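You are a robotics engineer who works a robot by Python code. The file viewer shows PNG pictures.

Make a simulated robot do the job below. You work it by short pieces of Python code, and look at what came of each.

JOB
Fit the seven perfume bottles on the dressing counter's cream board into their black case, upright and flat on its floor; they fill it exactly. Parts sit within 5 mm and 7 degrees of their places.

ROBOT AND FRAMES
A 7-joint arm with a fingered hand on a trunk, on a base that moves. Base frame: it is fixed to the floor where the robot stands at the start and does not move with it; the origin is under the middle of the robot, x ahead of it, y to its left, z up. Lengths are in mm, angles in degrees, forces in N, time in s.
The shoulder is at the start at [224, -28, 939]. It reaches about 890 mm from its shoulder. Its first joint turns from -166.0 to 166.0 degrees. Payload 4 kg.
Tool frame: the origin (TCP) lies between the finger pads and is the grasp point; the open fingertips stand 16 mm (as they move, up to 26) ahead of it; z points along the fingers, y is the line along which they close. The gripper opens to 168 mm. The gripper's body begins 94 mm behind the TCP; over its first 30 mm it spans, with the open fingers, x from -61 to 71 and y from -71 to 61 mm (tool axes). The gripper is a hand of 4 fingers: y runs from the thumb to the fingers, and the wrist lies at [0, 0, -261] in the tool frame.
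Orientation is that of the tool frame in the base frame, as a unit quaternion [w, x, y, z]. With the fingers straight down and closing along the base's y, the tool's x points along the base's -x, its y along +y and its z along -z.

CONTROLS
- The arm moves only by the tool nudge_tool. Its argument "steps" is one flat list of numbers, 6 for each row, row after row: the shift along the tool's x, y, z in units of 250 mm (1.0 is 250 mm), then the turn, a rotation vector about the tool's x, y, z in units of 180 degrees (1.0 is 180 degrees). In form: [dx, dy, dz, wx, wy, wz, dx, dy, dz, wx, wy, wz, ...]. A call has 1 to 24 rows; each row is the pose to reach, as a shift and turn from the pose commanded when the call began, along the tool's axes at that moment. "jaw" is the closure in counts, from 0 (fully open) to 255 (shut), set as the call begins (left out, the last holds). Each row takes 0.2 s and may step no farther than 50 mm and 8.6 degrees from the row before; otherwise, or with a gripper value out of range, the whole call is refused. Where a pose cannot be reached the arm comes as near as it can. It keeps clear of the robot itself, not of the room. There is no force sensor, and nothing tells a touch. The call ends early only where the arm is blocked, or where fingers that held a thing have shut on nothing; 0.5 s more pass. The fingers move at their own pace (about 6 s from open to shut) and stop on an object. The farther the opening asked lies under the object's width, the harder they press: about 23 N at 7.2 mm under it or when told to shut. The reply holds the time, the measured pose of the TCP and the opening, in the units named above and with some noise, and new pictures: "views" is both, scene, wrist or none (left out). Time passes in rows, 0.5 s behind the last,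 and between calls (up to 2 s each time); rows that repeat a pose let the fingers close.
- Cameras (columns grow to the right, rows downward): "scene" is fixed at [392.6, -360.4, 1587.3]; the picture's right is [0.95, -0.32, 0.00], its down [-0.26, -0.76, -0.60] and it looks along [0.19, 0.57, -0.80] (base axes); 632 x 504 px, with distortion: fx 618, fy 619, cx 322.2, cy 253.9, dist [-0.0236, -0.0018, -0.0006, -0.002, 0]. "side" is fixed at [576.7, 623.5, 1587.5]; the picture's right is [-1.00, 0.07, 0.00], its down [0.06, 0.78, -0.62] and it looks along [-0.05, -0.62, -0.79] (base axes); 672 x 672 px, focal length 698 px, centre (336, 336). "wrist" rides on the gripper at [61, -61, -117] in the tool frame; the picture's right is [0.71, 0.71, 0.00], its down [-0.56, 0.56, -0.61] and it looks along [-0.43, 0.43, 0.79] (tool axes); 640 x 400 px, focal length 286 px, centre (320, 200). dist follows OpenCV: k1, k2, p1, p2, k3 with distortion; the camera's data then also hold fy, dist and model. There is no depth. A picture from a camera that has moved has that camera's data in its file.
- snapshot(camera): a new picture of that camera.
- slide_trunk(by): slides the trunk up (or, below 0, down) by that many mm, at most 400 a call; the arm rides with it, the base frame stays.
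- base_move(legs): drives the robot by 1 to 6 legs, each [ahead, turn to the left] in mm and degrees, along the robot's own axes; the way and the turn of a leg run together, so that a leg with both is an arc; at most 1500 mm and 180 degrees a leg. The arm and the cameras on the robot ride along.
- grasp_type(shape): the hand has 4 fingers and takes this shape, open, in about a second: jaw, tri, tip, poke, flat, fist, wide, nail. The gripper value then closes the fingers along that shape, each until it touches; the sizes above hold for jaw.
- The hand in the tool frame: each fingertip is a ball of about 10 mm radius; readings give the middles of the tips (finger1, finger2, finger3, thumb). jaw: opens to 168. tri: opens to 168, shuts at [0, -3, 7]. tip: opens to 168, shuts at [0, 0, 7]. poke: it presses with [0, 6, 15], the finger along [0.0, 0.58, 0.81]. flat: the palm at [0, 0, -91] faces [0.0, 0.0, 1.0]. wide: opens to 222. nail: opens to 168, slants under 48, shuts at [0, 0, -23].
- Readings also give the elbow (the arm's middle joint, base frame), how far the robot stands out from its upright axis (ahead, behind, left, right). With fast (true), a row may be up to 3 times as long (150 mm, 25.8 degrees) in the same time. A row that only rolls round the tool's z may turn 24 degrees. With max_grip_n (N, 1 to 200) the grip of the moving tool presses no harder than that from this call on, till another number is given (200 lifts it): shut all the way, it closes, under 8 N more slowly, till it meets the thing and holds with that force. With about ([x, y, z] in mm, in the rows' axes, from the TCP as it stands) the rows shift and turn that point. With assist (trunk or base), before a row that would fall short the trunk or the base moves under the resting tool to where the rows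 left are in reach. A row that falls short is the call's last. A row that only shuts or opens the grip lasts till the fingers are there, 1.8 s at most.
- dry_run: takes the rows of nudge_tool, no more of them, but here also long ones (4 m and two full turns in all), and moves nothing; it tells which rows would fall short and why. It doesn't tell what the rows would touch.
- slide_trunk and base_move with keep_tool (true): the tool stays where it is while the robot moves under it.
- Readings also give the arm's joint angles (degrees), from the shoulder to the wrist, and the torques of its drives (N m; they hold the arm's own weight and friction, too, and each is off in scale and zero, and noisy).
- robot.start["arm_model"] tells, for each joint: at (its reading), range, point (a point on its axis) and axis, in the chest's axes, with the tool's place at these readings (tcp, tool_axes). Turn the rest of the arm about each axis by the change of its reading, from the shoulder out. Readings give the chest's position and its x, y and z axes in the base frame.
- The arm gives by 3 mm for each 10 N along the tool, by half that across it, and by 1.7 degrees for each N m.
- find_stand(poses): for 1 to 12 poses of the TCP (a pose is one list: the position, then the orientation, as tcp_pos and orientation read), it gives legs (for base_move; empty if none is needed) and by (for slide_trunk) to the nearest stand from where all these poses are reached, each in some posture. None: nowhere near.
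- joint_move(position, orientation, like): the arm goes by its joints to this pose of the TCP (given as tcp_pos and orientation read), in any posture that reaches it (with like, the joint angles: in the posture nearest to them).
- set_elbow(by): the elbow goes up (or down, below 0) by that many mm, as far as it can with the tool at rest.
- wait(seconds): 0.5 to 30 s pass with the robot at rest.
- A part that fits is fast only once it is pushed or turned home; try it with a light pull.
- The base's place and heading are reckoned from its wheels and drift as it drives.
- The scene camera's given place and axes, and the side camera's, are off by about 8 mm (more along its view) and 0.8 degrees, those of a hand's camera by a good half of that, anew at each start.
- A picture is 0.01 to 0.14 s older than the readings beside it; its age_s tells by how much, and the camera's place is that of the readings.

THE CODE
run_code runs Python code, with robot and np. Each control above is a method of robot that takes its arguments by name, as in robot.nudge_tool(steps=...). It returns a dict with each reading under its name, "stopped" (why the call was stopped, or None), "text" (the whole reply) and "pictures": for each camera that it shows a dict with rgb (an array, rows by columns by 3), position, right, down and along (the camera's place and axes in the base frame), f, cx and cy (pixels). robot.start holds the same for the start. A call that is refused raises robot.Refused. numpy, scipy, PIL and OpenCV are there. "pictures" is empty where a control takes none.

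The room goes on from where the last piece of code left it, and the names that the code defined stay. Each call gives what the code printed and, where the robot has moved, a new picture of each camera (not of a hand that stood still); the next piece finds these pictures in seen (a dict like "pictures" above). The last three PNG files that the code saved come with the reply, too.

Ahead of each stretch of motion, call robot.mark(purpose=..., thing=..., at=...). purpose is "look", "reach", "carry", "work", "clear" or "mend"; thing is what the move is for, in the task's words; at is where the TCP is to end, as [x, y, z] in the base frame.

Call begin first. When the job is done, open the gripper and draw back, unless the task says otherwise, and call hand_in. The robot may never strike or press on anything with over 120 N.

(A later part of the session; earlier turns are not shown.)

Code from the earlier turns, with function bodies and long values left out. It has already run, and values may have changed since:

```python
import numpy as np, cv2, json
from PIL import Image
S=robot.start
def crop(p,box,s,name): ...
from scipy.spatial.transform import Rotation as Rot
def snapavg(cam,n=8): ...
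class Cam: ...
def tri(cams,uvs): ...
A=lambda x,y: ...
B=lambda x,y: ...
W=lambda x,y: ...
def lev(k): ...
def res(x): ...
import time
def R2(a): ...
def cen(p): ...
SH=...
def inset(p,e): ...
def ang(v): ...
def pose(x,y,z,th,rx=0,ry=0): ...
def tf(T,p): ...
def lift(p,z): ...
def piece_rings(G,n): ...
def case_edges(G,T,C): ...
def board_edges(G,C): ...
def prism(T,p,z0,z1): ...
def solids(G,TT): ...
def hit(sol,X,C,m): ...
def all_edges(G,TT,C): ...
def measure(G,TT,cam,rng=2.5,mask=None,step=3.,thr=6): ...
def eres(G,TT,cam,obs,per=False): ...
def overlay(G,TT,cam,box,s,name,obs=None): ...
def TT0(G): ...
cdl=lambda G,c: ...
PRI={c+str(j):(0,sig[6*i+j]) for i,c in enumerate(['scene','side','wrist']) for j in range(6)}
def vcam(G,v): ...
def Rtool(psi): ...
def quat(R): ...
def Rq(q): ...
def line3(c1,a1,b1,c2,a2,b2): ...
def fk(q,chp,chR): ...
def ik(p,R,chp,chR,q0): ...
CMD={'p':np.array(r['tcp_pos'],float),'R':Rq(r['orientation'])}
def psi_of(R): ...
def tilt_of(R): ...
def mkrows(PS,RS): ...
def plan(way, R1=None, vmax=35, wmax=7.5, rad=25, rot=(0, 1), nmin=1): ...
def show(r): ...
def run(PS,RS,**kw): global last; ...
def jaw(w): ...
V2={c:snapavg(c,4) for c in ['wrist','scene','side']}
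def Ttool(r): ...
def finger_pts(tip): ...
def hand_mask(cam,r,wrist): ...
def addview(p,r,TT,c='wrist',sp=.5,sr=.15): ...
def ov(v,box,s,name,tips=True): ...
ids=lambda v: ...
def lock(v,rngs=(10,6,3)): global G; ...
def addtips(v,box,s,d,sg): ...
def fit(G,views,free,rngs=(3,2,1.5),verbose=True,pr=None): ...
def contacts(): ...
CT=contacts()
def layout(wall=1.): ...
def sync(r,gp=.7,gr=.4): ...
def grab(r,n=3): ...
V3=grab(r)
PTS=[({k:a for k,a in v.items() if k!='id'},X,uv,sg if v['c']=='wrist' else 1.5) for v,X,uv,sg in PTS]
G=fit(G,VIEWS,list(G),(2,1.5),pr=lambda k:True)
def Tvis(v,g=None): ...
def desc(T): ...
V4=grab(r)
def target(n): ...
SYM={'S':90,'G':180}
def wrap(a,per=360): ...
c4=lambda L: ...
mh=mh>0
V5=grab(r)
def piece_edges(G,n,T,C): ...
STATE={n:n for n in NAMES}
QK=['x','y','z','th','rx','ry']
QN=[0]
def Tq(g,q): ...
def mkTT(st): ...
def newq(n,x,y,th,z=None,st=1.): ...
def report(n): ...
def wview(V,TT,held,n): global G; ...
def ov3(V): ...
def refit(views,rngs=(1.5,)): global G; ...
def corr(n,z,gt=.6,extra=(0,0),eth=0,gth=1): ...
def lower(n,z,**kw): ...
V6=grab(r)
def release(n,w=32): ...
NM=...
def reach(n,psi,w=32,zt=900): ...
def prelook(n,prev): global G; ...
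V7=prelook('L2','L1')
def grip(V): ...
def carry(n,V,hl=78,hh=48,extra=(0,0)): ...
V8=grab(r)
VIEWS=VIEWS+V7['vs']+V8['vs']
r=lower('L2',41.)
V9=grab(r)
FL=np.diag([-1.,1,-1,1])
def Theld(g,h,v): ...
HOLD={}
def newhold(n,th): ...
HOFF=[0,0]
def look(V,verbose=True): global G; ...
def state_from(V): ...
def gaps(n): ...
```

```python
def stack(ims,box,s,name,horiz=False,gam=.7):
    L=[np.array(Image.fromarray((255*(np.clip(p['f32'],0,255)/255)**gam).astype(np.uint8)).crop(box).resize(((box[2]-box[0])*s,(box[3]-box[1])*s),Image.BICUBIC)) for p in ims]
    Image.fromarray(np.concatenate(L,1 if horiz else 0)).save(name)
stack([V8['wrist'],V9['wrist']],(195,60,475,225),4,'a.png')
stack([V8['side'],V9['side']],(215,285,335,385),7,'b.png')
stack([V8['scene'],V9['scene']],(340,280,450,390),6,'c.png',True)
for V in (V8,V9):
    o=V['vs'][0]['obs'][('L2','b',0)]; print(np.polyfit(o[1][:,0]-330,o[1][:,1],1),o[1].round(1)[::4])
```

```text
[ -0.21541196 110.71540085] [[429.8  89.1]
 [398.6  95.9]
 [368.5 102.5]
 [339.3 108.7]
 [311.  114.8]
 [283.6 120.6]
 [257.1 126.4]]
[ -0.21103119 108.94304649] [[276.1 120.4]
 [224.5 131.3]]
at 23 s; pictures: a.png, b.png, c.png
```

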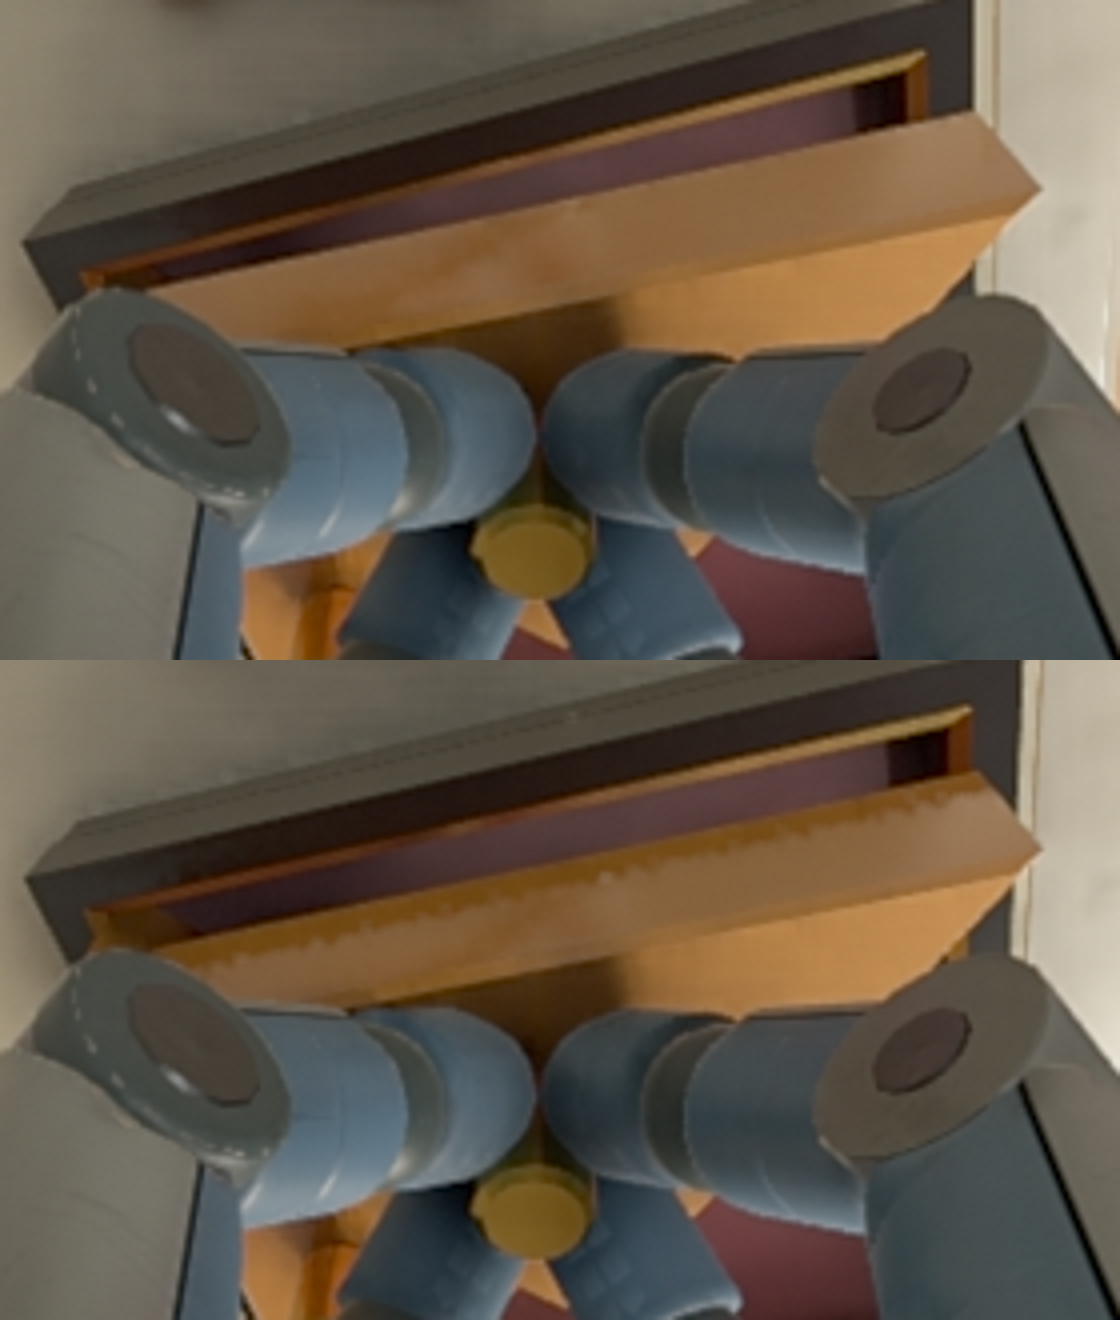

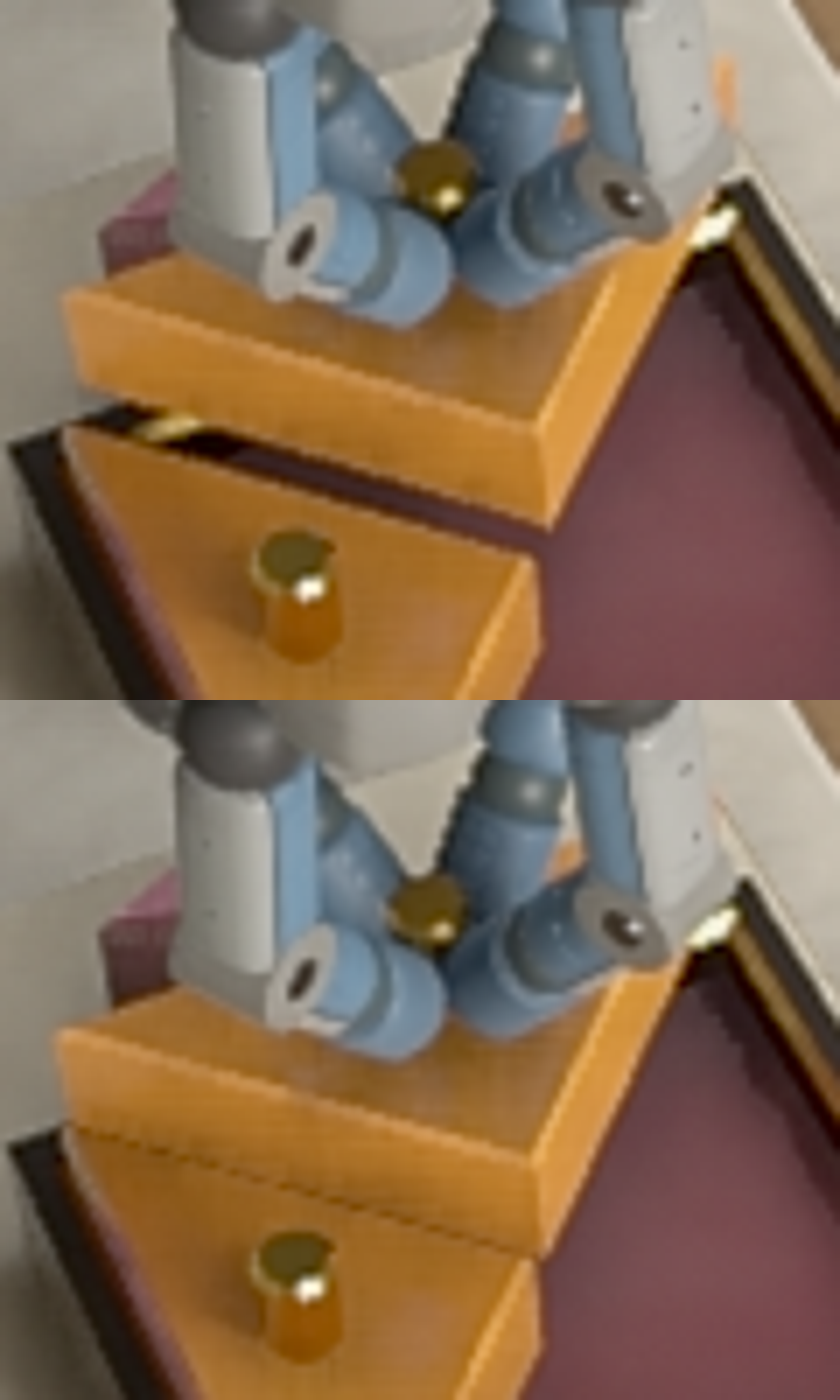

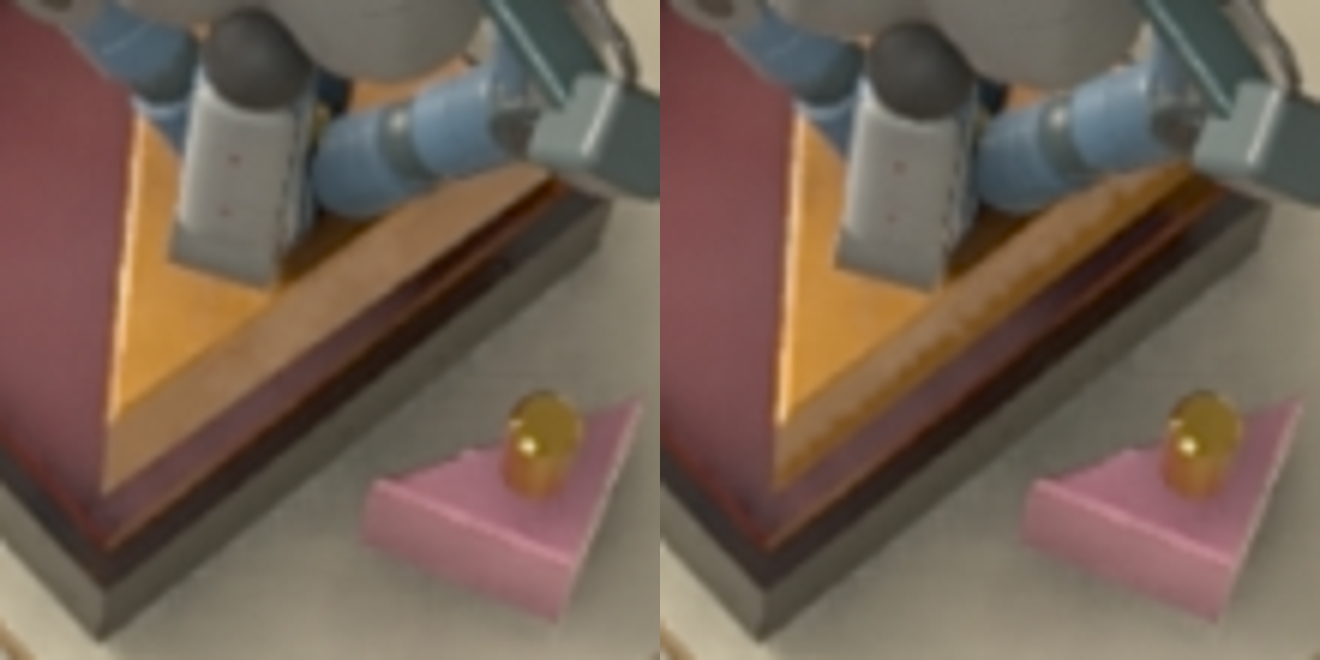

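```python
def Tc(c):
    T=np.eye(4);T[:3,:3]=c.R.T;T[:3,3]=c.C;return T
Hs=[np.linalg.inv(Ttool(V['r']))@Tc(Cam(V['wrist'])) for V in (V2,V3,V4,V5,V6,V7,V8,V9)]+[np.linalg.inv(Ttool(S))@Tc(Cam(S['pictures']['wrist']))]
for H in Hs: print(H[:3,3].round(2),Rot.from_matrix(H[:3,:3]).as_rotvec(degrees=True).round(2))
HN=np.eye(4); HN[:3,:3]=Rot.from_matrix([H[:3,:3] for H in Hs]).mean().as_matrix(); HN[:3,3]=[61,-61,-117]
def Tvis(v,g=None): return Tc(vcam(g or G,v))@np.linalg.inv(HN)
NP=[]
for v,X,uv,sg in PTS:
    if v['c']=='wrist': X=tf(Tc(Cam(v['p']))@np.linalg.inv(HN)@np.linalg.inv(Ttool(v['r'])),X)
    NP.append((v,X,uv,sg))
PTS=NP
newhold('L2',19.7-51.9); look(V8); look(V9); gaps('L2')
```

```text
[  59.28  -60.22 -117.91] [-35.88 -14.95  43.29]
[  61.11  -60.47 -117.06] [-35.92 -14.94  43.26]
[  61.5   -62.42 -118.27] [-35.91 -14.95  43.24]
[  61.7   -59.72 -117.69] [-35.91 -14.92  43.24]
[  61.34  -61.13 -117.  ] [-35.99 -14.81  43.25]
[  61.9   -62.2  -117.31] [-35.93 -14.76  43.2 ]
[  60.52  -62.85 -116.01] [-35.87 -14.74  43.37]
[  61.11  -61.71 -117.15] [-35.84 -14.94  43.33]
[  58.87  -61.47 -116.99] [-35.98 -15.03  43.26]
h9_x -0.05±0.31, h9_y 0.53±0.32, h9_z 53.38±0.39, h9_th -31.51±0.18, h9_rx 4.14±0.48, h9_ry 0.89±0.55 
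med res [0.13, 0.1, 0.12]
tcp vis (array([613.25,  30.05, 893.35]), 'psi 51.62', array([ 0.04, -0.05])) read [606.9, 32.5, 891.1]
[{('b', 0): (0.01, 27), ('c', -1): (-0.89, 3), ('v', 0): (1.08, 1), ('v', 1): (-0.11, 5)}, {('b', 0): (0.01, 23), ('b', 2): (-0.16, 8)}, {('t', 0): (0.3, 5), ('b', 1): (0.2, 21), ('b', 2): (-0.77, 10)}]
L2 off world [-0.61 -2.64] case [-2.24  1.52] dth -1.06 z 48.04 rx 1.82 ry 3.75
h9_x 0.09±0.26, h9_y 0.47±0.29, h9_z 53.57±0.33, h9_th -31.47±0.14, h9_rx 4.24±0.42, h9_ry 0.92±0.47 
med res [0.12, 0.1, 0.12, 0.13, 0.1, 0.12]
tcp vis (array([615.25,  33.61, 887.88]), 'psi 53.10', array([0.71, 0.72])) read [610.5, 35.3, 884.7]
[{('b', 0): (0.0, 27), ('c', -1): (-0.68, 2), ('v', 0): (0.04, 2), ('v', 1): (-0.01, 2)}, {('b', 0): (0.01, 23), ('b', 2): (0.06, 19)}, {('t', 0): (0.1, 4), ('b', 1): (-0.02, 1), ('b', 2): (-0.84, 10)}]
L2 off world [2.   1.65] case [ 0.81 -2.47] dth 0.49 z 42.37 rx 2.52 ry 3.23
gaps L1-L2 -0.9/-1.6, L2-K 0.9/2.1, L2-G 2.5/2.9, L2-P1 2.1/2.5
at 23 s; pictures: none, as the robot has not moved
```

```python
def Tvis(v,g=None):
    g=g or G
    return Tc(vcam(g,v))@np.linalg.inv(Tc(Cam(v['p'],cdl(g,'wrist'))))@Tc(Cam(v['p']))@np.linalg.inv(HN)
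st=dict(STATE)
STATE['L2']='L2'; newhold('L1',112-17.4); look(V5); look(V6)
STATE.update(st)
newhold('L2',19.7-51.9); look(V8); look(V9); gaps('L2')
VIEWS=VIEWS[:6]+V5['vs']+V6['vs'][:1]+V7['vs']+V8['vs']+V9['vs']
for k in list(PRI):
    if k.startswith('q'): del PRI[k]
t0=time.time(); refit(VIEWS); print(time.time()-t0); LO=layout(.7); report('L1'); state_from(V9); gaps(None); ov3(V9)
```

```text
h12_x 0.38±0.18, h12_y -0.09±0.20, h12_z 51.06±0.25, h12_th 94.61±0.13, h12_rx 0.00±0.36, h12_ry 0.43±0.29 
med res [0.12, 0.12, 0.12]
tcp vis (array([637.37,  93.68, 878.29]), 'psi 17.45', array([-0.29, -0.11])) read [638.1, 92.4, 877.4]
[{('t', 0): (-0.35, 1), ('t', 1): (-0.1, 7), ('b', 2): (0.0, 30), ('c', -1): (0.15, 2), ('c', 1): (-0.35, 2), ('v', 0): (-0.12, 8), ('v', 2): (-0.0, 6)}, {('t', 0): (-0.3, 2), ('b', 1): (-0.38, 5), ('b', 2): (0.12, 23), ('v', 0): (-0.25, 3)}, {('b', 0): (-0.11, 19), ('b', 1): (-0.13, 22), ('v', 2): (-0.06, 4)}]
L1 off world [ 0.11 -1.58] case [-1.51  0.48] dth 0.82 z 35.17 rx -0.24 ry 0.70
h12_x 0.38±0.15, h12_y -0.06±0.17, h12_z 51.03±0.22, h12_th 94.64±0.11, h12_rx -0.01±0.28, h12_ry 0.47±0.23 
med res [0.12, 0.12, 0.12, 0.13, 0.12, 0.12]
tcp vis (array([637.09,  94.97, 856.76]), 'psi 16.67', array([0.6 , 0.43])) read [637.5, 95.0, 855.5]
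[{('t', 0): (-0.02, 1), ('t', 1): (-0.01, 7), ('b', 2): (0.12, 30), ('c', -1): (0.14, 2), ('c', 1): (0.26, 2), ('v', 0): (-0.09, 8), ('v', 2): (-0.12, 6)}, {('t', 0): (-0.31, 2), ('b', 1): (-0.07, 4), ('b', 2): (0.25, 21), ('v', 0): (-0.18, 2)}, {('b', 1): (-0.12, 19), ('v', 2): (-0.07, 4)}]
L1 off world [0.58 0.2 ] case [-0.03 -0.62] dth 0.07 z 13.67 rx 0.28 ry -0.15
h15_x -0.29±0.19, h15_y -0.12±0.22, h15_z 52.14±0.22, h15_th -31.97±0.13, h15_rx -0.18±0.32, h15_ry 2.38±0.30 
med res [0.13, 0.11, 0.12]
tcp vis (array([608.51,  32.71, 890.61]), 'psi 51.86', array([-0.17,  0.12])) read [606.9, 32.5, 891.1]
[{('b', 0): (-0.01, 28), ('t', 1): (-0.47, 1), ('t', 2): (-0.25, 4), ('c', -1): (-0.07, 2), ('c', 1): (0.5, 1), ('v', 0): (0.0, 8)}, {('b', 0): (-0.0, 24), ('b', 2): (-0.25, 16)}, {('t', 0): (-0.29, 4), ('b', 1): (-0.01, 23), ('b', 2): (-0.01, 11), ('v', 1): (0.25, 4)}]
L2 off world [-3.15 -3.5 ] case [-2.12  4.21] dth -1.37 z 46.44 rx -1.86 ry 1.49
h15_x -0.22±0.14, h15_y 0.21±0.18, h15_z 52.14±0.18, h15_th -31.95±0.10, h15_rx -0.59±0.27, h15_ry 2.71±0.22 
med res [0.12, 0.11, 0.12, 0.13, 0.1, 0.12]
tcp vis (array([610.44,  36.2 , 885.04]), 'psi 53.33', array([0.51, 0.89])) read [610.5, 35.3, 884.7]
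[{('b', 0): (-0.0, 28), ('t', 1): (-0.72, 1), ('t', 2): (-0.17, 4), ('c', -1): (-0.38, 2), ('c', 1): (0.52, 2), ('v', 0): (0.23, 8)}, {('b', 0): (0.0, 23), ('b', 2): (-0.11, 19)}, {('t', 0): (0.04, 3), ('b', 2): (-0.1, 10), ('v', 1): (0.11, 4)}]
L2 off world [-0.68  0.52] case [0.73 0.45] dth 0.13 z 40.85 rx -1.63 ry 0.63
gaps L1-L2 1.0/0.9, L2-K 1.3/1.6, L2-G 0.4/0.5, L2-P1 0.3/0.4
zb 792.40±0.63, L 140.68±0.41, e 0.53±0.04, h 30.49±0.24, bev 1.70±0.24, hc 55.74±0.15, rc 7.73±0.03, ao 80.60±0.18, at 73.42±0.16, ai 70.63±0.16, hk 27.03±0.10, hg 24.11±0.14, hf 11.86±0.12, bx 672.04±0.43, by 109.12±0.45, bth 21.23±0.13, ba 177.63±0.41, bb 162.92±0.37, kx 593.71±0.41, ky 78.07±0.43, kth 21.24±0.12, L1x 696.67±0.47, L1y 206.86±0.50, L2x 735.16±0.50, L2y 44.26±0.51, Tx 805.63±0.59, Ty 138.98±0.58, Sx 836.91±0.65, Sy 44.14±0.65, Gx 762.96±0.59, Gy 248.62±0.59, P1x 519.96±0.46, P1y 185.18±0.50, P2x 647.12±0.52, P2y -31.58±0.53, L1th -256.60±0.17, L2th -60.61±0.14, Tth 86.22±0.16, Gth -80.95±0.15, Sth 4.03±0.19, P1th 1.04±0.21, P2th 181.25±0.18, scene0 -0.11±1.34, scene1 2.22±0.99, scene2 23.28±1.92, scene3 -0.19±0.06, scene4 -0.55±0.08, scene5 -0.33±0.10, side0 -5.28±1.27, side1 5.73±0.85, side2 3.48±1.94, side3 0.17±0.04, side4 0.40±0.08, side5 0.12±0.10, wrist0 -3.80±0.32, wrist1 0.37±0.32, wrist2 -4.47±0.54, wrist3 0.16±0.07, wrist4 -0.31±0.10, wrist5 0.07±0.11, q3L1_x 638.57±0.41, q3L1_y 94.77±0.44, q3L1_th 111.32±0.15, h12_x 0.69±0.24, h12_y -0.00±0.25, h12_z 50.30±0.49, h12_th 94.61±0.17, h12_rx 0.21±0.31, h12_ry 0.20±0.27, h15_x 0.10±0.24, h15_y 0.30±0.25, h15_z 51.42±0.49, h15_th -31.98±0.16, h15_rx -0.42±0.30, h15_ry 2.51±0.25 
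med res [0.1, 0.12, 0.12, 0.11, 0.12, 0.14, 0.12, 0.11, 0.12, 0.12, 0.15, 0.1, 0.12, 0.11, 0.11, 0.12, 0.1, 0.11, 0.11]
31.5668044090271
[('L1', 'K', 0.7), ('L1', 'S', 1.17), ('L1', 'P2', 1.17), ('L1', 'L2', 1.0), ('L2', 'K', 0.7), ('L2', 'G', 1.17), ('L2', 'P1', 1.17), ('T', 'S', 1.17), ('T', 'G', 1.17), ('T', 'K', 0.82), ('T', 'K', 0.82), ('S', 'P1', 1.17), ('S', 'P2', 1.17), ('G', 'K', 0.82), ('G', 'P1', 1.08), ('P2', 'K', 0.82)]
L1 off world [ 0.98 -0.17] case [-0.52 -0.85] dth 0.08
tcp vis (array([610.79,  35.59, 884.71]), 'psi 53.34', array([0.52, 0.84])) read [610.5, 35.3, 884.7]
[{('b', 0): (0.0, 28), ('t', 1): (-0.63, 1), ('t', 2): (-0.23, 4), ('c', -1): (-0.3, 2), ('c', 1): (0.5, 2), ('v', 0): (0.18, 8)}, {('b', 0): (-0.0, 23), ('b', 2): (-0.11, 19)}, {('t', 0): (0.21, 3), ('b', 2): (-0.01, 11), ('v', 1): (0.18, 4)}]
L2 off world [-0.73  0.53] case [0.76 0.49] dth 0.11 z 40.90 rx -1.42 ry 0.64
gaps L1-K -0.2/-0.0, L1-S 2.1/2.2, L1-P2 2.0/2.1, L1-L2 1.1/1.0, L2-K 1.3/1.6, L2-G 0.3/0.4, L2-P1 0.2/0.3, T-S 1.2/1.2, T-G 1.2/1.2, T-K 0.8/0.8, T-K 0.8/0.8, S-P1 1.2/1.2, S-P2 1.2/1.2, G-K 0.8/0.8, G-P1 1.1/1.1, P2-K 0.8/0.8
at 23 s; pictures: a.png, b.png, c.png
```

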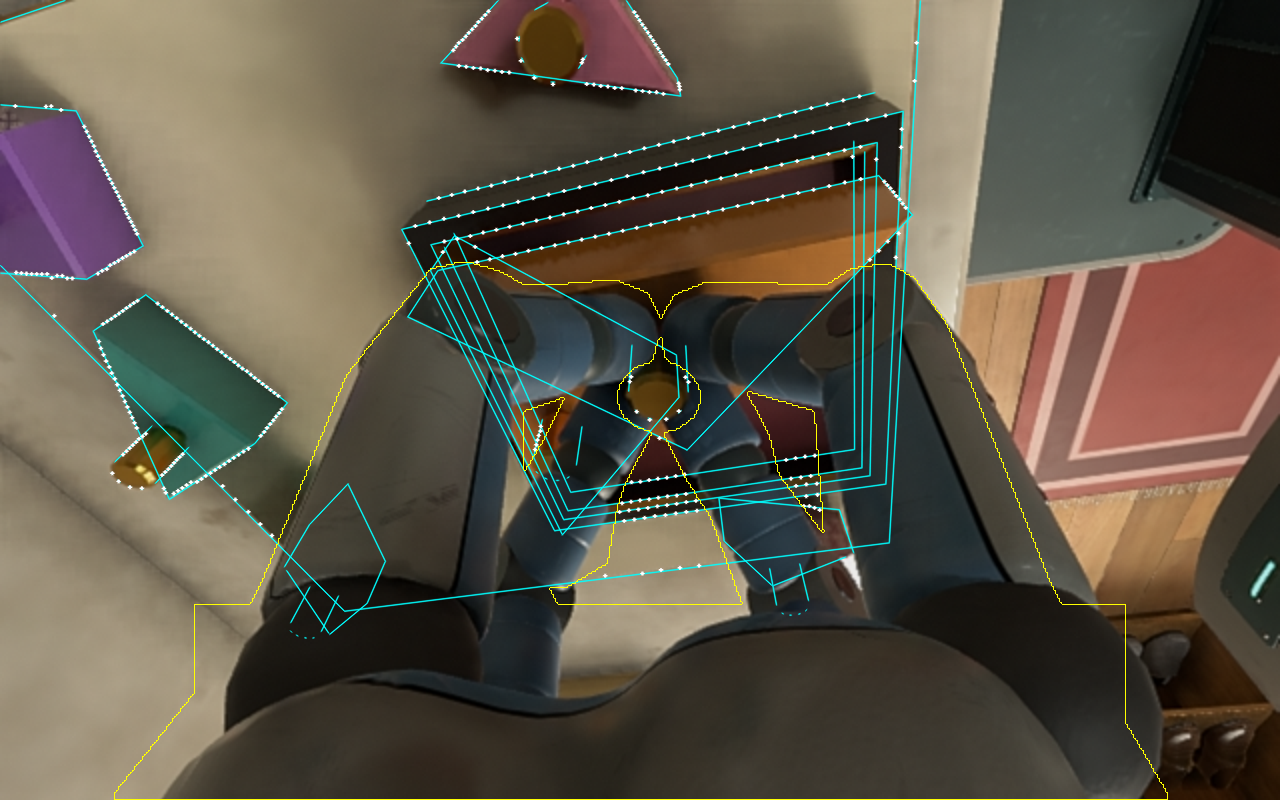

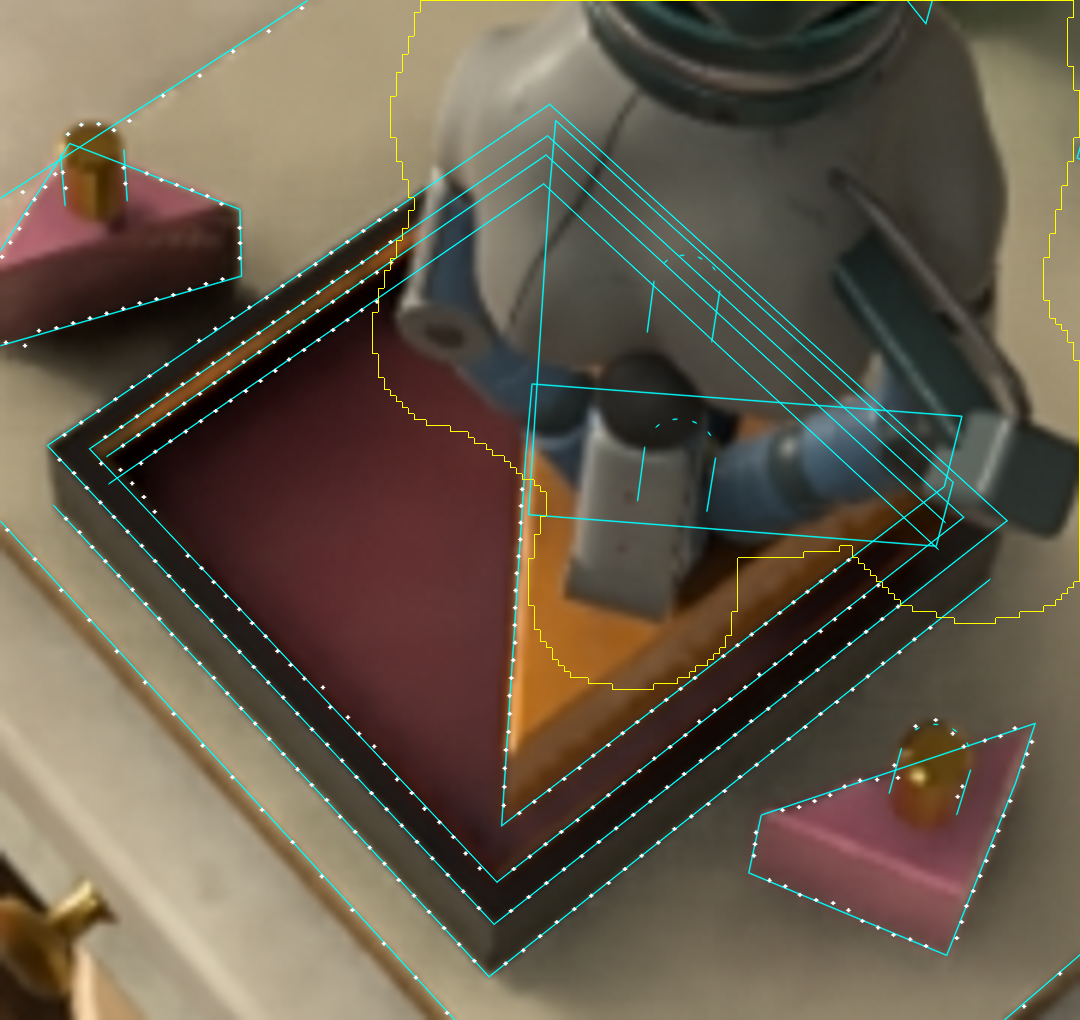

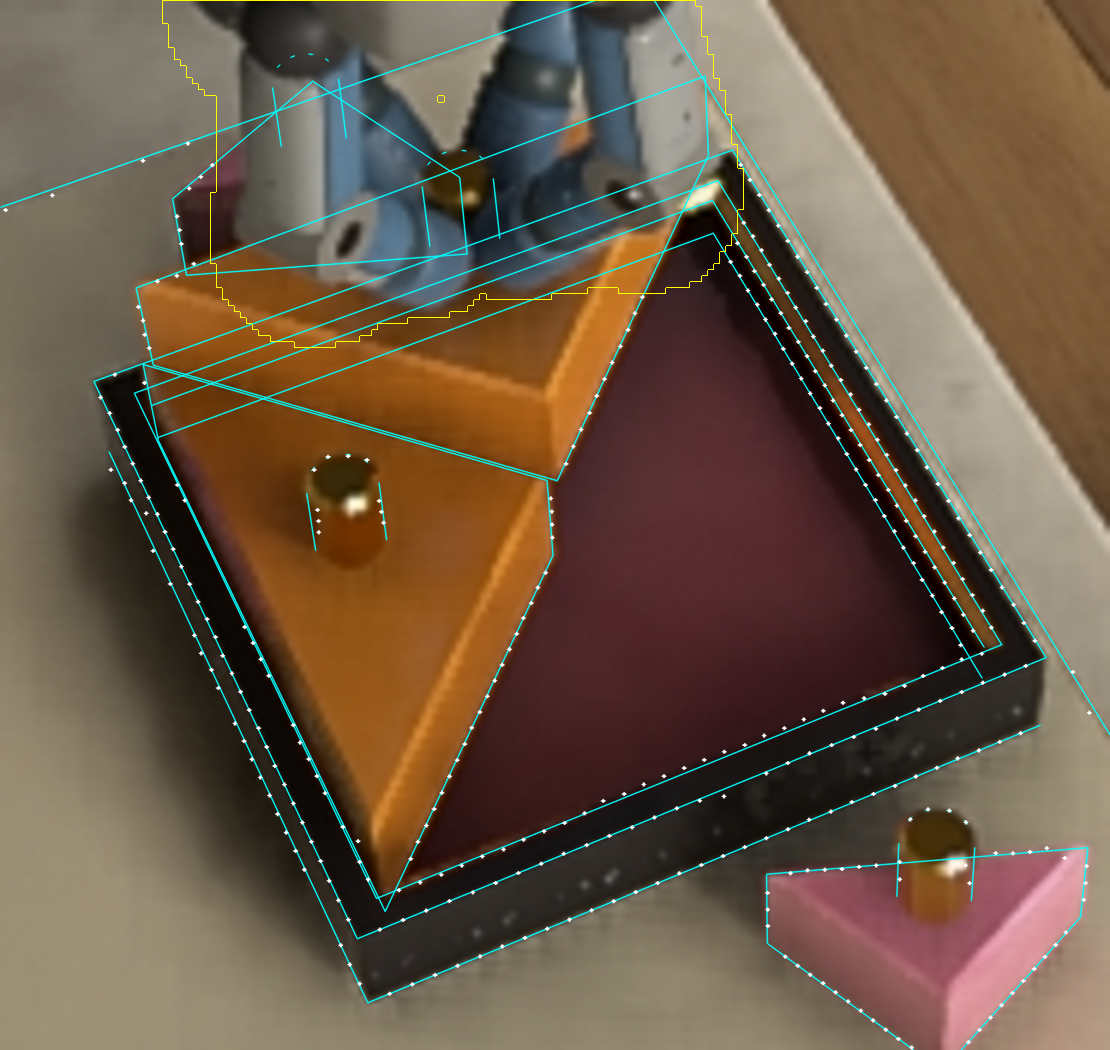

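```python
HOFF=[.3,.1]
cw_=lambda a,b:R2(G['kth']+90)@np.array([a,b])
r=lower('L2',G['hf']+1.8,gt=.9,extra=cw_(-.1,-.1))
V10=grab(r); look(V10); gaps('L2'); stack([V10['side']],(205,290,385,460),6,'a.png')
```

```text
t 24.5 stop None tcp [609.8, 32.7, 858.0] cmd [613.5  35.5 859.4] psi 53.49/53.36 tilt [1.22 1.9 ] w 13.9 
 tips [[15.0, -0.4, 6.0], [-0.5, 14.3, 6.3], [-14.2, 0.8, 6.5], [0.8, -15.3, 6.1]] 
 q [61.6, -61.2, 9.0, 119.6, -2.1, 49.1, -124.3] tq [0.02, 1.0, -10.3, -6.51, -0.01, -0.19, -0.09] trunk [-503.0, 87.0]
h15_x 0.11±0.12, h15_y 0.34±0.16, h15_z 51.45±0.16, h15_th -31.98±0.09, h15_rx -0.44±0.23, h15_ry 2.57±0.19 
med res [0.13, 0.11, 0.12, 0.12, 0.1, 0.12, 0.12, 0.1, 0.12]
tcp vis (array([611.12,  32.98, 858.09]), 'psi 53.35', array([1.04, 1.89])) read [609.8, 32.7, 858.0]
[{('t', 2): (-0.94, 4), ('c', -1): (-0.37, 2), ('c', 1): (-0.49, 2), ('v', 0): (-0.26, 3)}, {('b', 2): (-0.01, 17)}, {('t', 0): (-0.06, 4), ('b', 2): (-0.26, 11)}]
L2 off world [ 0.03 -1.16] case [-1.09  0.39] dth 0.12 z 14.25 rx -0.44 ry 0.15
gaps L1-L2 2.3/2.2, L2-K -0.5/-0.2, L2-G 1.7/1.8, L2-P1 1.6/1.7
at 25 s; pictures: scene, wrist, side, a.png
```

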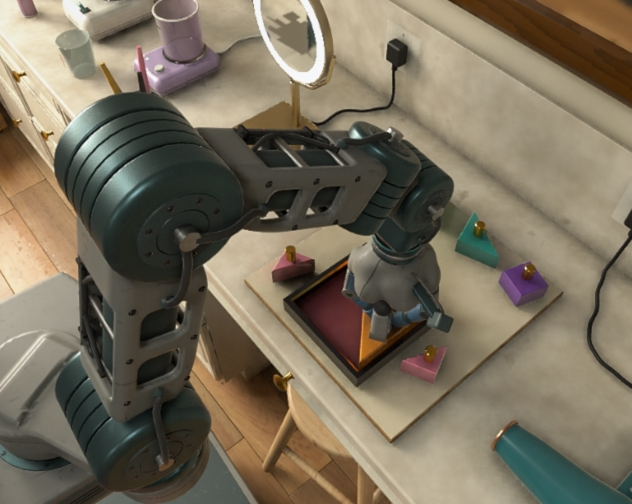

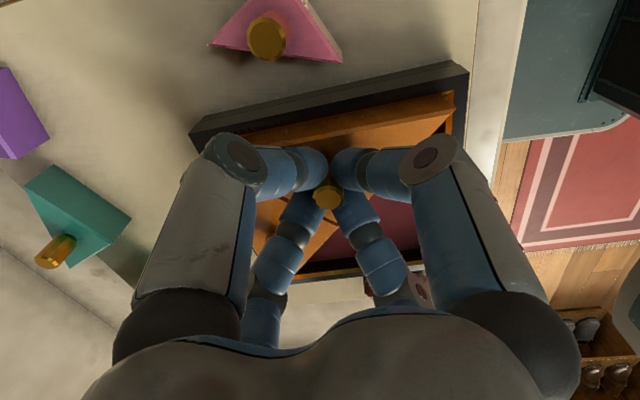

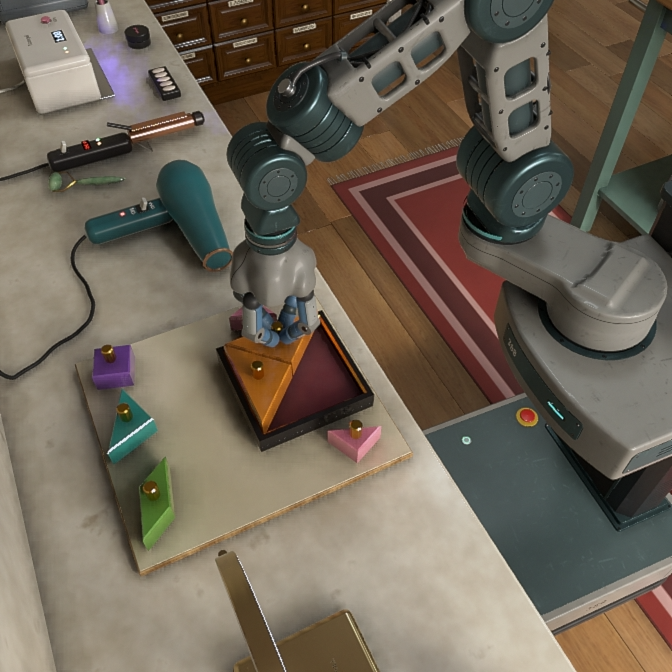

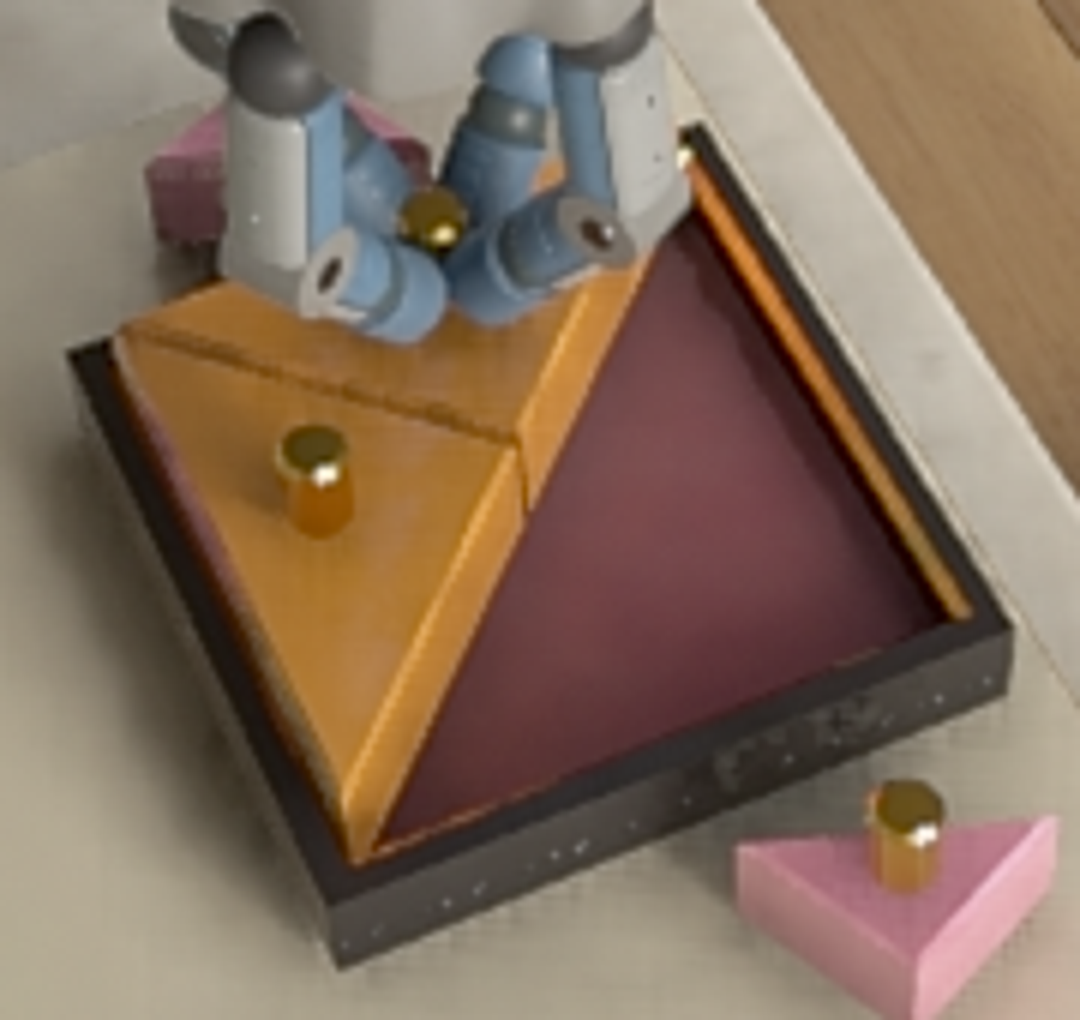

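```python
r=run([CMD['p']+[*cw_(.25,-.7),-2.6]],[CMD['R']])
q=STATE['L2']; G[q+'x'],G[q+'y']=np.array([G[q+'x'],G[q+'y']])+cw_(.25,-.7)
release('L2')
reach('T',41)
V11=prelook('T','L2'); gaps(None); ov3(V11)
```

```text
t 25.2 stop None tcp [611.2, 34.6, 856.0] cmd [614.1  36.  856.8] psi 53.49/53.36 tilt [1.22 1.9 ] w 13.9 
 tips [[15.0, -0.4, 6.0], [-0.5, 14.3, 6.3], [-14.2, 0.8, 6.5], [0.8, -15.3, 6.1]] 
 q [61.5, -61.2, 9.3, 119.6, -2.1, 48.7, -124.2] tq [-0.1, 0.47, -10.12, -6.32, 0.04, -0.08, -0.1] trunk [-503.0, 87.0]
t 26.3 stop None tcp [611.1, 33.7, 855.0] cmd [614.1  36.  856.8] psi 53.49/53.36 tilt [1.22 1.9 ] w 33.0 
 tips [[26.6, -0.4, 6.4], [0.3, 25.1, 7.0], [-26.0, 0.6, 7.2], [0.1, -25.8, 5.2]] 
 q [61.5, -61.2, 9.2, 119.7, -2.1, 48.6, -124.2] tq [0.09, 0.55, -9.21, -6.02, -0.02, -0.08, -0.1] trunk [-503.0, 87.0]
t 29.7 stop None tcp [804.8, 138.3, 844.6] cmd [805.6 139.  844.4] psi 41.22/41.00 tilt [ 0.04 -0.11] w 32.8 
 tips [[26.6, -0.4, 6.4], [0.3, 25.1, 7.0], [-26.0, 0.6, 7.2], [-0.1, -26.4, 7.2]] 
 q [35.6, -35.3, 45.1, 65.4, 0.3, 68.6, -113.8] tq [0.1, 0.18, -16.33, -6.4, 0.01, -0.11, -0.05] trunk [-503.0, 87.0]
q3L1_x 638.48±0.12, q3L1_y 94.82±0.18, q3L1_th 111.46±0.17, q20L2_x 612.15±0.18, q20L2_y 33.53±0.23, q20L2_th 21.15±0.21 
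med res [0.14, 0.1, 0.12]
L1 off world [ 0.88 -0.13] case [-0.44 -0.78] dth 0.22
L2 off world [ 1.25 -0.79] case [-1.18 -0.88] dth -0.09
to cap [-0.48  2.27 -0.65] (array([806.11, 136.71, 845.06]), 'psi 41.13', array([ 0.18, -0.11]))
gaps L1-K -0.3/0.2, L1-S 2.0/2.2, L1-P2 1.8/2.0, L1-L2 1.3/1.8, L2-K -0.4/-0.6, L2-G 2.6/2.5, L2-P1 2.7/2.6, T-S 1.2/1.2, T-G 1.2/1.2, T-K 0.8/0.8, T-K 0.8/0.8, S-P1 1.2/1.2, S-P2 1.2/1.2, G-K 0.8/0.8, G-P1 1.1/1.1, P2-K 0.8/0.8
at 30 s; pictures: scene, wrist, side, a.png, b.png, c.png
```

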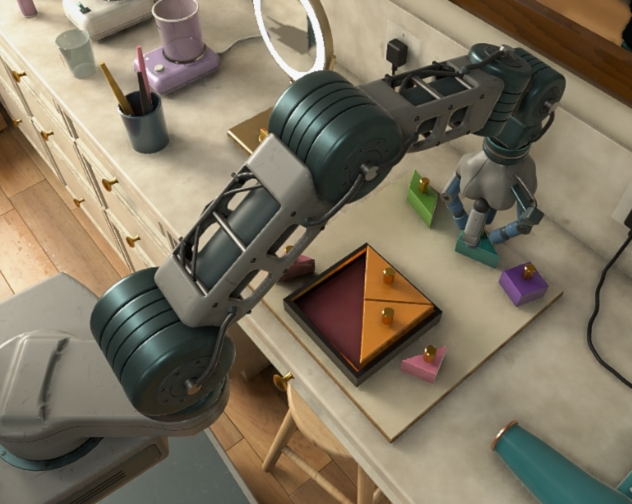

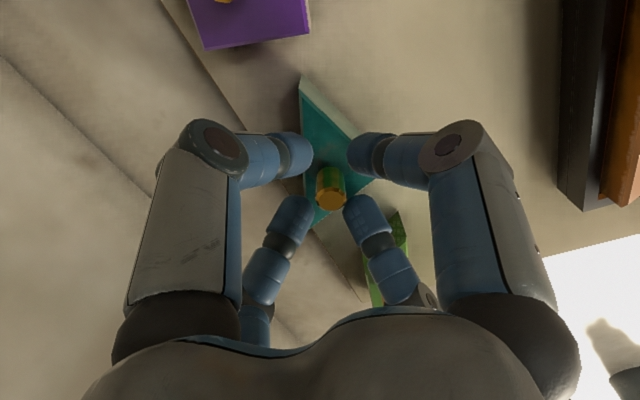

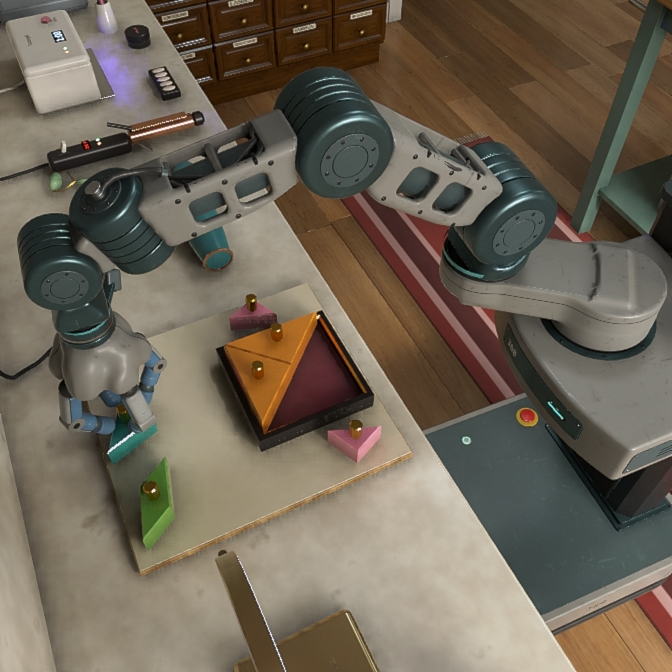

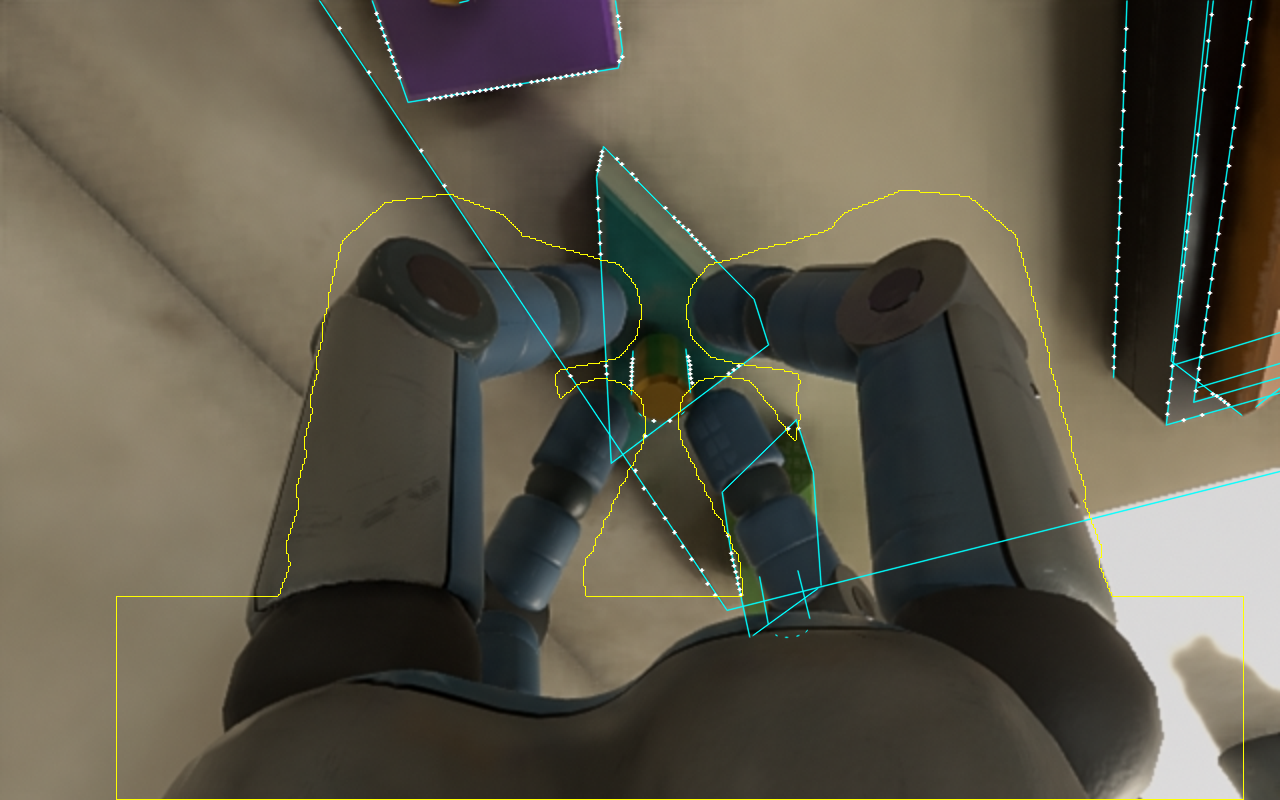

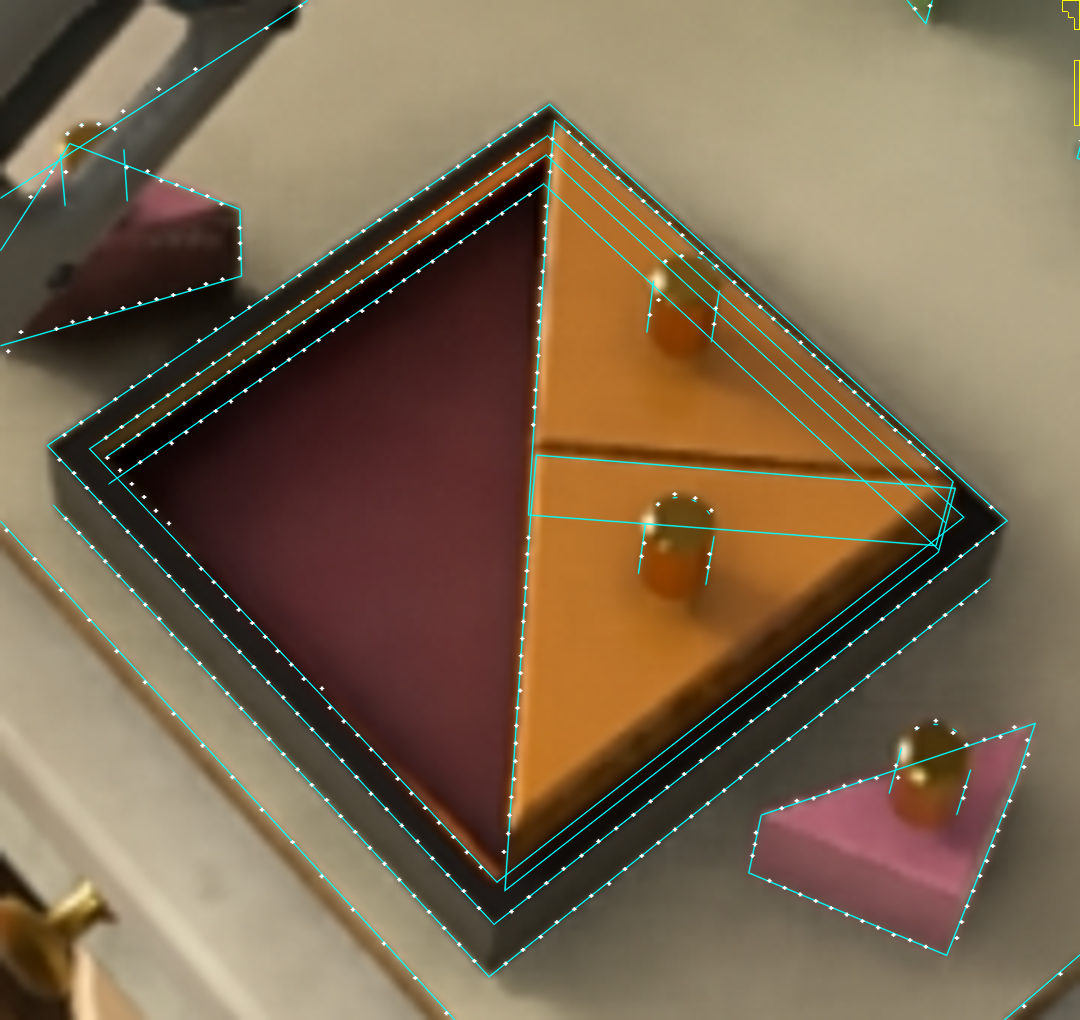

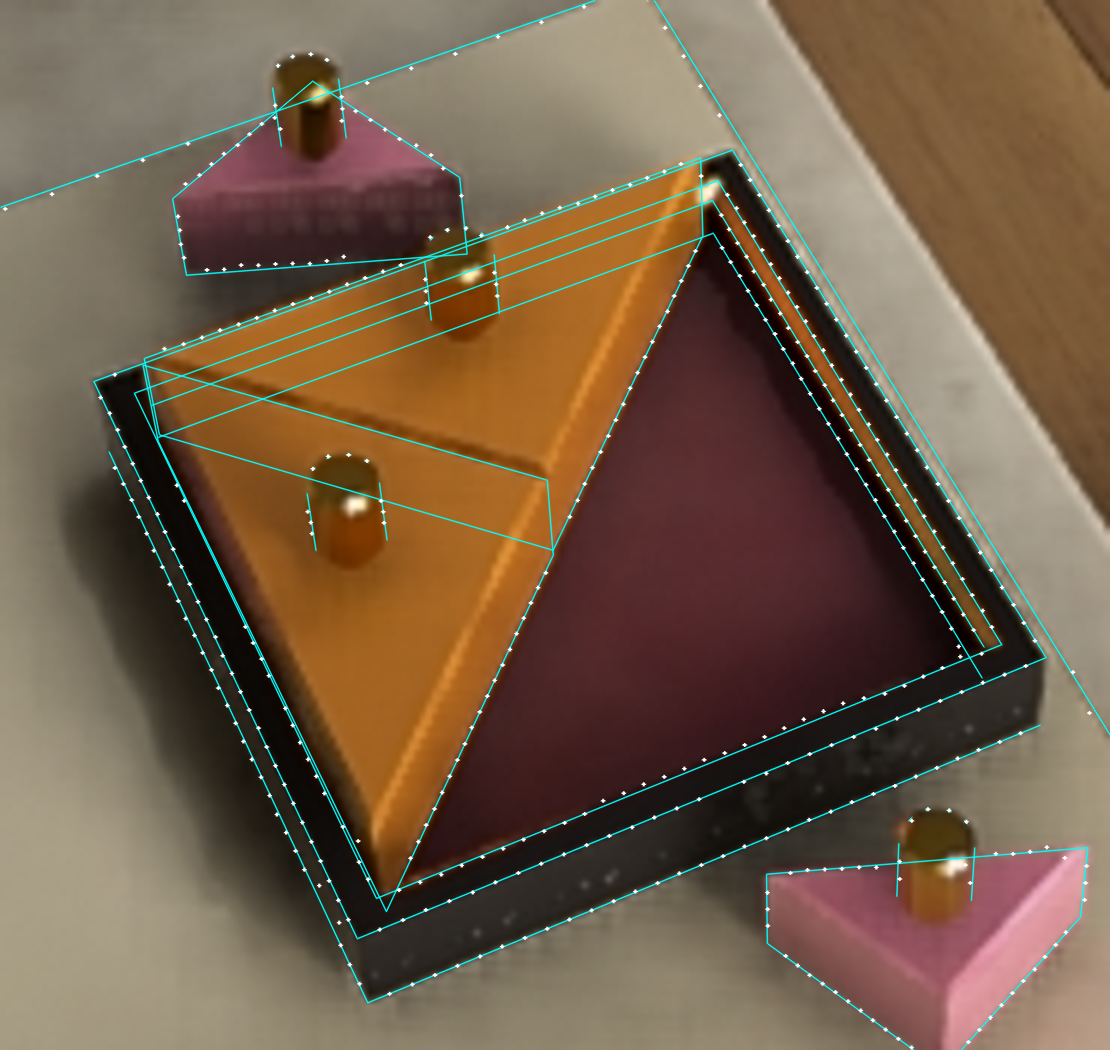

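```python
def grab(r,n=3):
    V={c:snapavg(c,n) for c in ['wrist','scene','side']}; V['r']=dict(r)
    T=Tc(Cam(V['wrist']))@np.linalg.inv(HN); V['r']['tcp_pos']=T[:3,3].round(1).tolist(); V['r']['orientation']=quat(T[:3,:3]); return V
def grip(V):
    p=CMD['p']+V['d']+[*(-R2(V['psi'])@np.array(HOFF)),-.2]
    r=run([p,p,p],[CMD['R']]*3,jaw=255,max_grip_n=18); assert 8<r['gripper_width']<20; return r
def hover(n):
    V=grab(last); newhold(n,target(n)[1]-psi_of(CMD['R'])); look(V); gaps(n); ov3(V); return V
grip(V11); carry('T',V11,hh=36)
V12=hover('T')
```

```text
t 30.8 stop None tcp [805.2, 140.9, 843.7] cmd [805.  141.  843.5] psi 41.22/41.00 tilt [ 0.08 -0.21] w 11.3 
 tips [[16.7, 0.3, 8.6], [-0.4, 14.4, 8.6], [-15.6, 0.3, 7.2], [0.8, -17.5, 6.6]] 
 q [35.4, -35.4, 45.2, 65.5, 0.4, 68.5, -113.6] tq [-0.38, 0.2, -16.0, -6.62, -0.06, -0.03, -0.02] trunk [-503.0, 87.0]
t 34.9 stop None tcp [530.0, 106.4, 880.9] cmd [533.  104.8 880.2] psi 21.20/21.02 tilt [ 0.02 -0.11] w 11.3 
 tips [[16.5, -0.1, 7.1], [0.1, 13.0, 5.3], [-12.9, -0.9, 6.2], [0.4, -14.6, 5.8]] 
 q [50.8, -69.3, -5.4, 131.3, 0.4, 53.4, -75.1] tq [0.23, 0.95, -6.55, -6.58, -0.09, -0.08, -0.17] trunk [-503.0, 87.0]
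h21_x -0.07±0.22, h21_y 0.15±0.21, h21_z 51.86±0.37, h21_th 45.09±0.20, h21_rx -0.69±0.57, h21_ry -0.21±0.27 
med res [0.13, 0.12, 0.11]
tcp vis (array([531.5 , 105.87, 881.23]), 'psi 21.27', array([0.07, 0.2 ])) read [530.7, 105.9, 881.4]
[{('t', 0): (0.02, 9), ('b', 2): (-0.0, 29), ('c', -1): (1.05, 1), ('c', 1): (0.72, 2), ('v', 0): (-0.24, 5)}, {('b', 0): (0.5, 8), ('b', 2): (-0.01, 12)}, {('t', 0): (0.32, 6), ('b', 1): (0.01, 15), ('v', 1): (-0.08, 4)}]
T off world [-1.22  0.94] case [1.32 0.8 ] dth 0.12 z 36.97 rx -0.36 ry -0.52
gaps T-S 2.7/2.8, T-G 2.6/2.7, T-K -0.6/-0.4, T-K -0.0/0.1
at 35 s; pictures: scene, wrist, side, a.png, b.png, c.png
```

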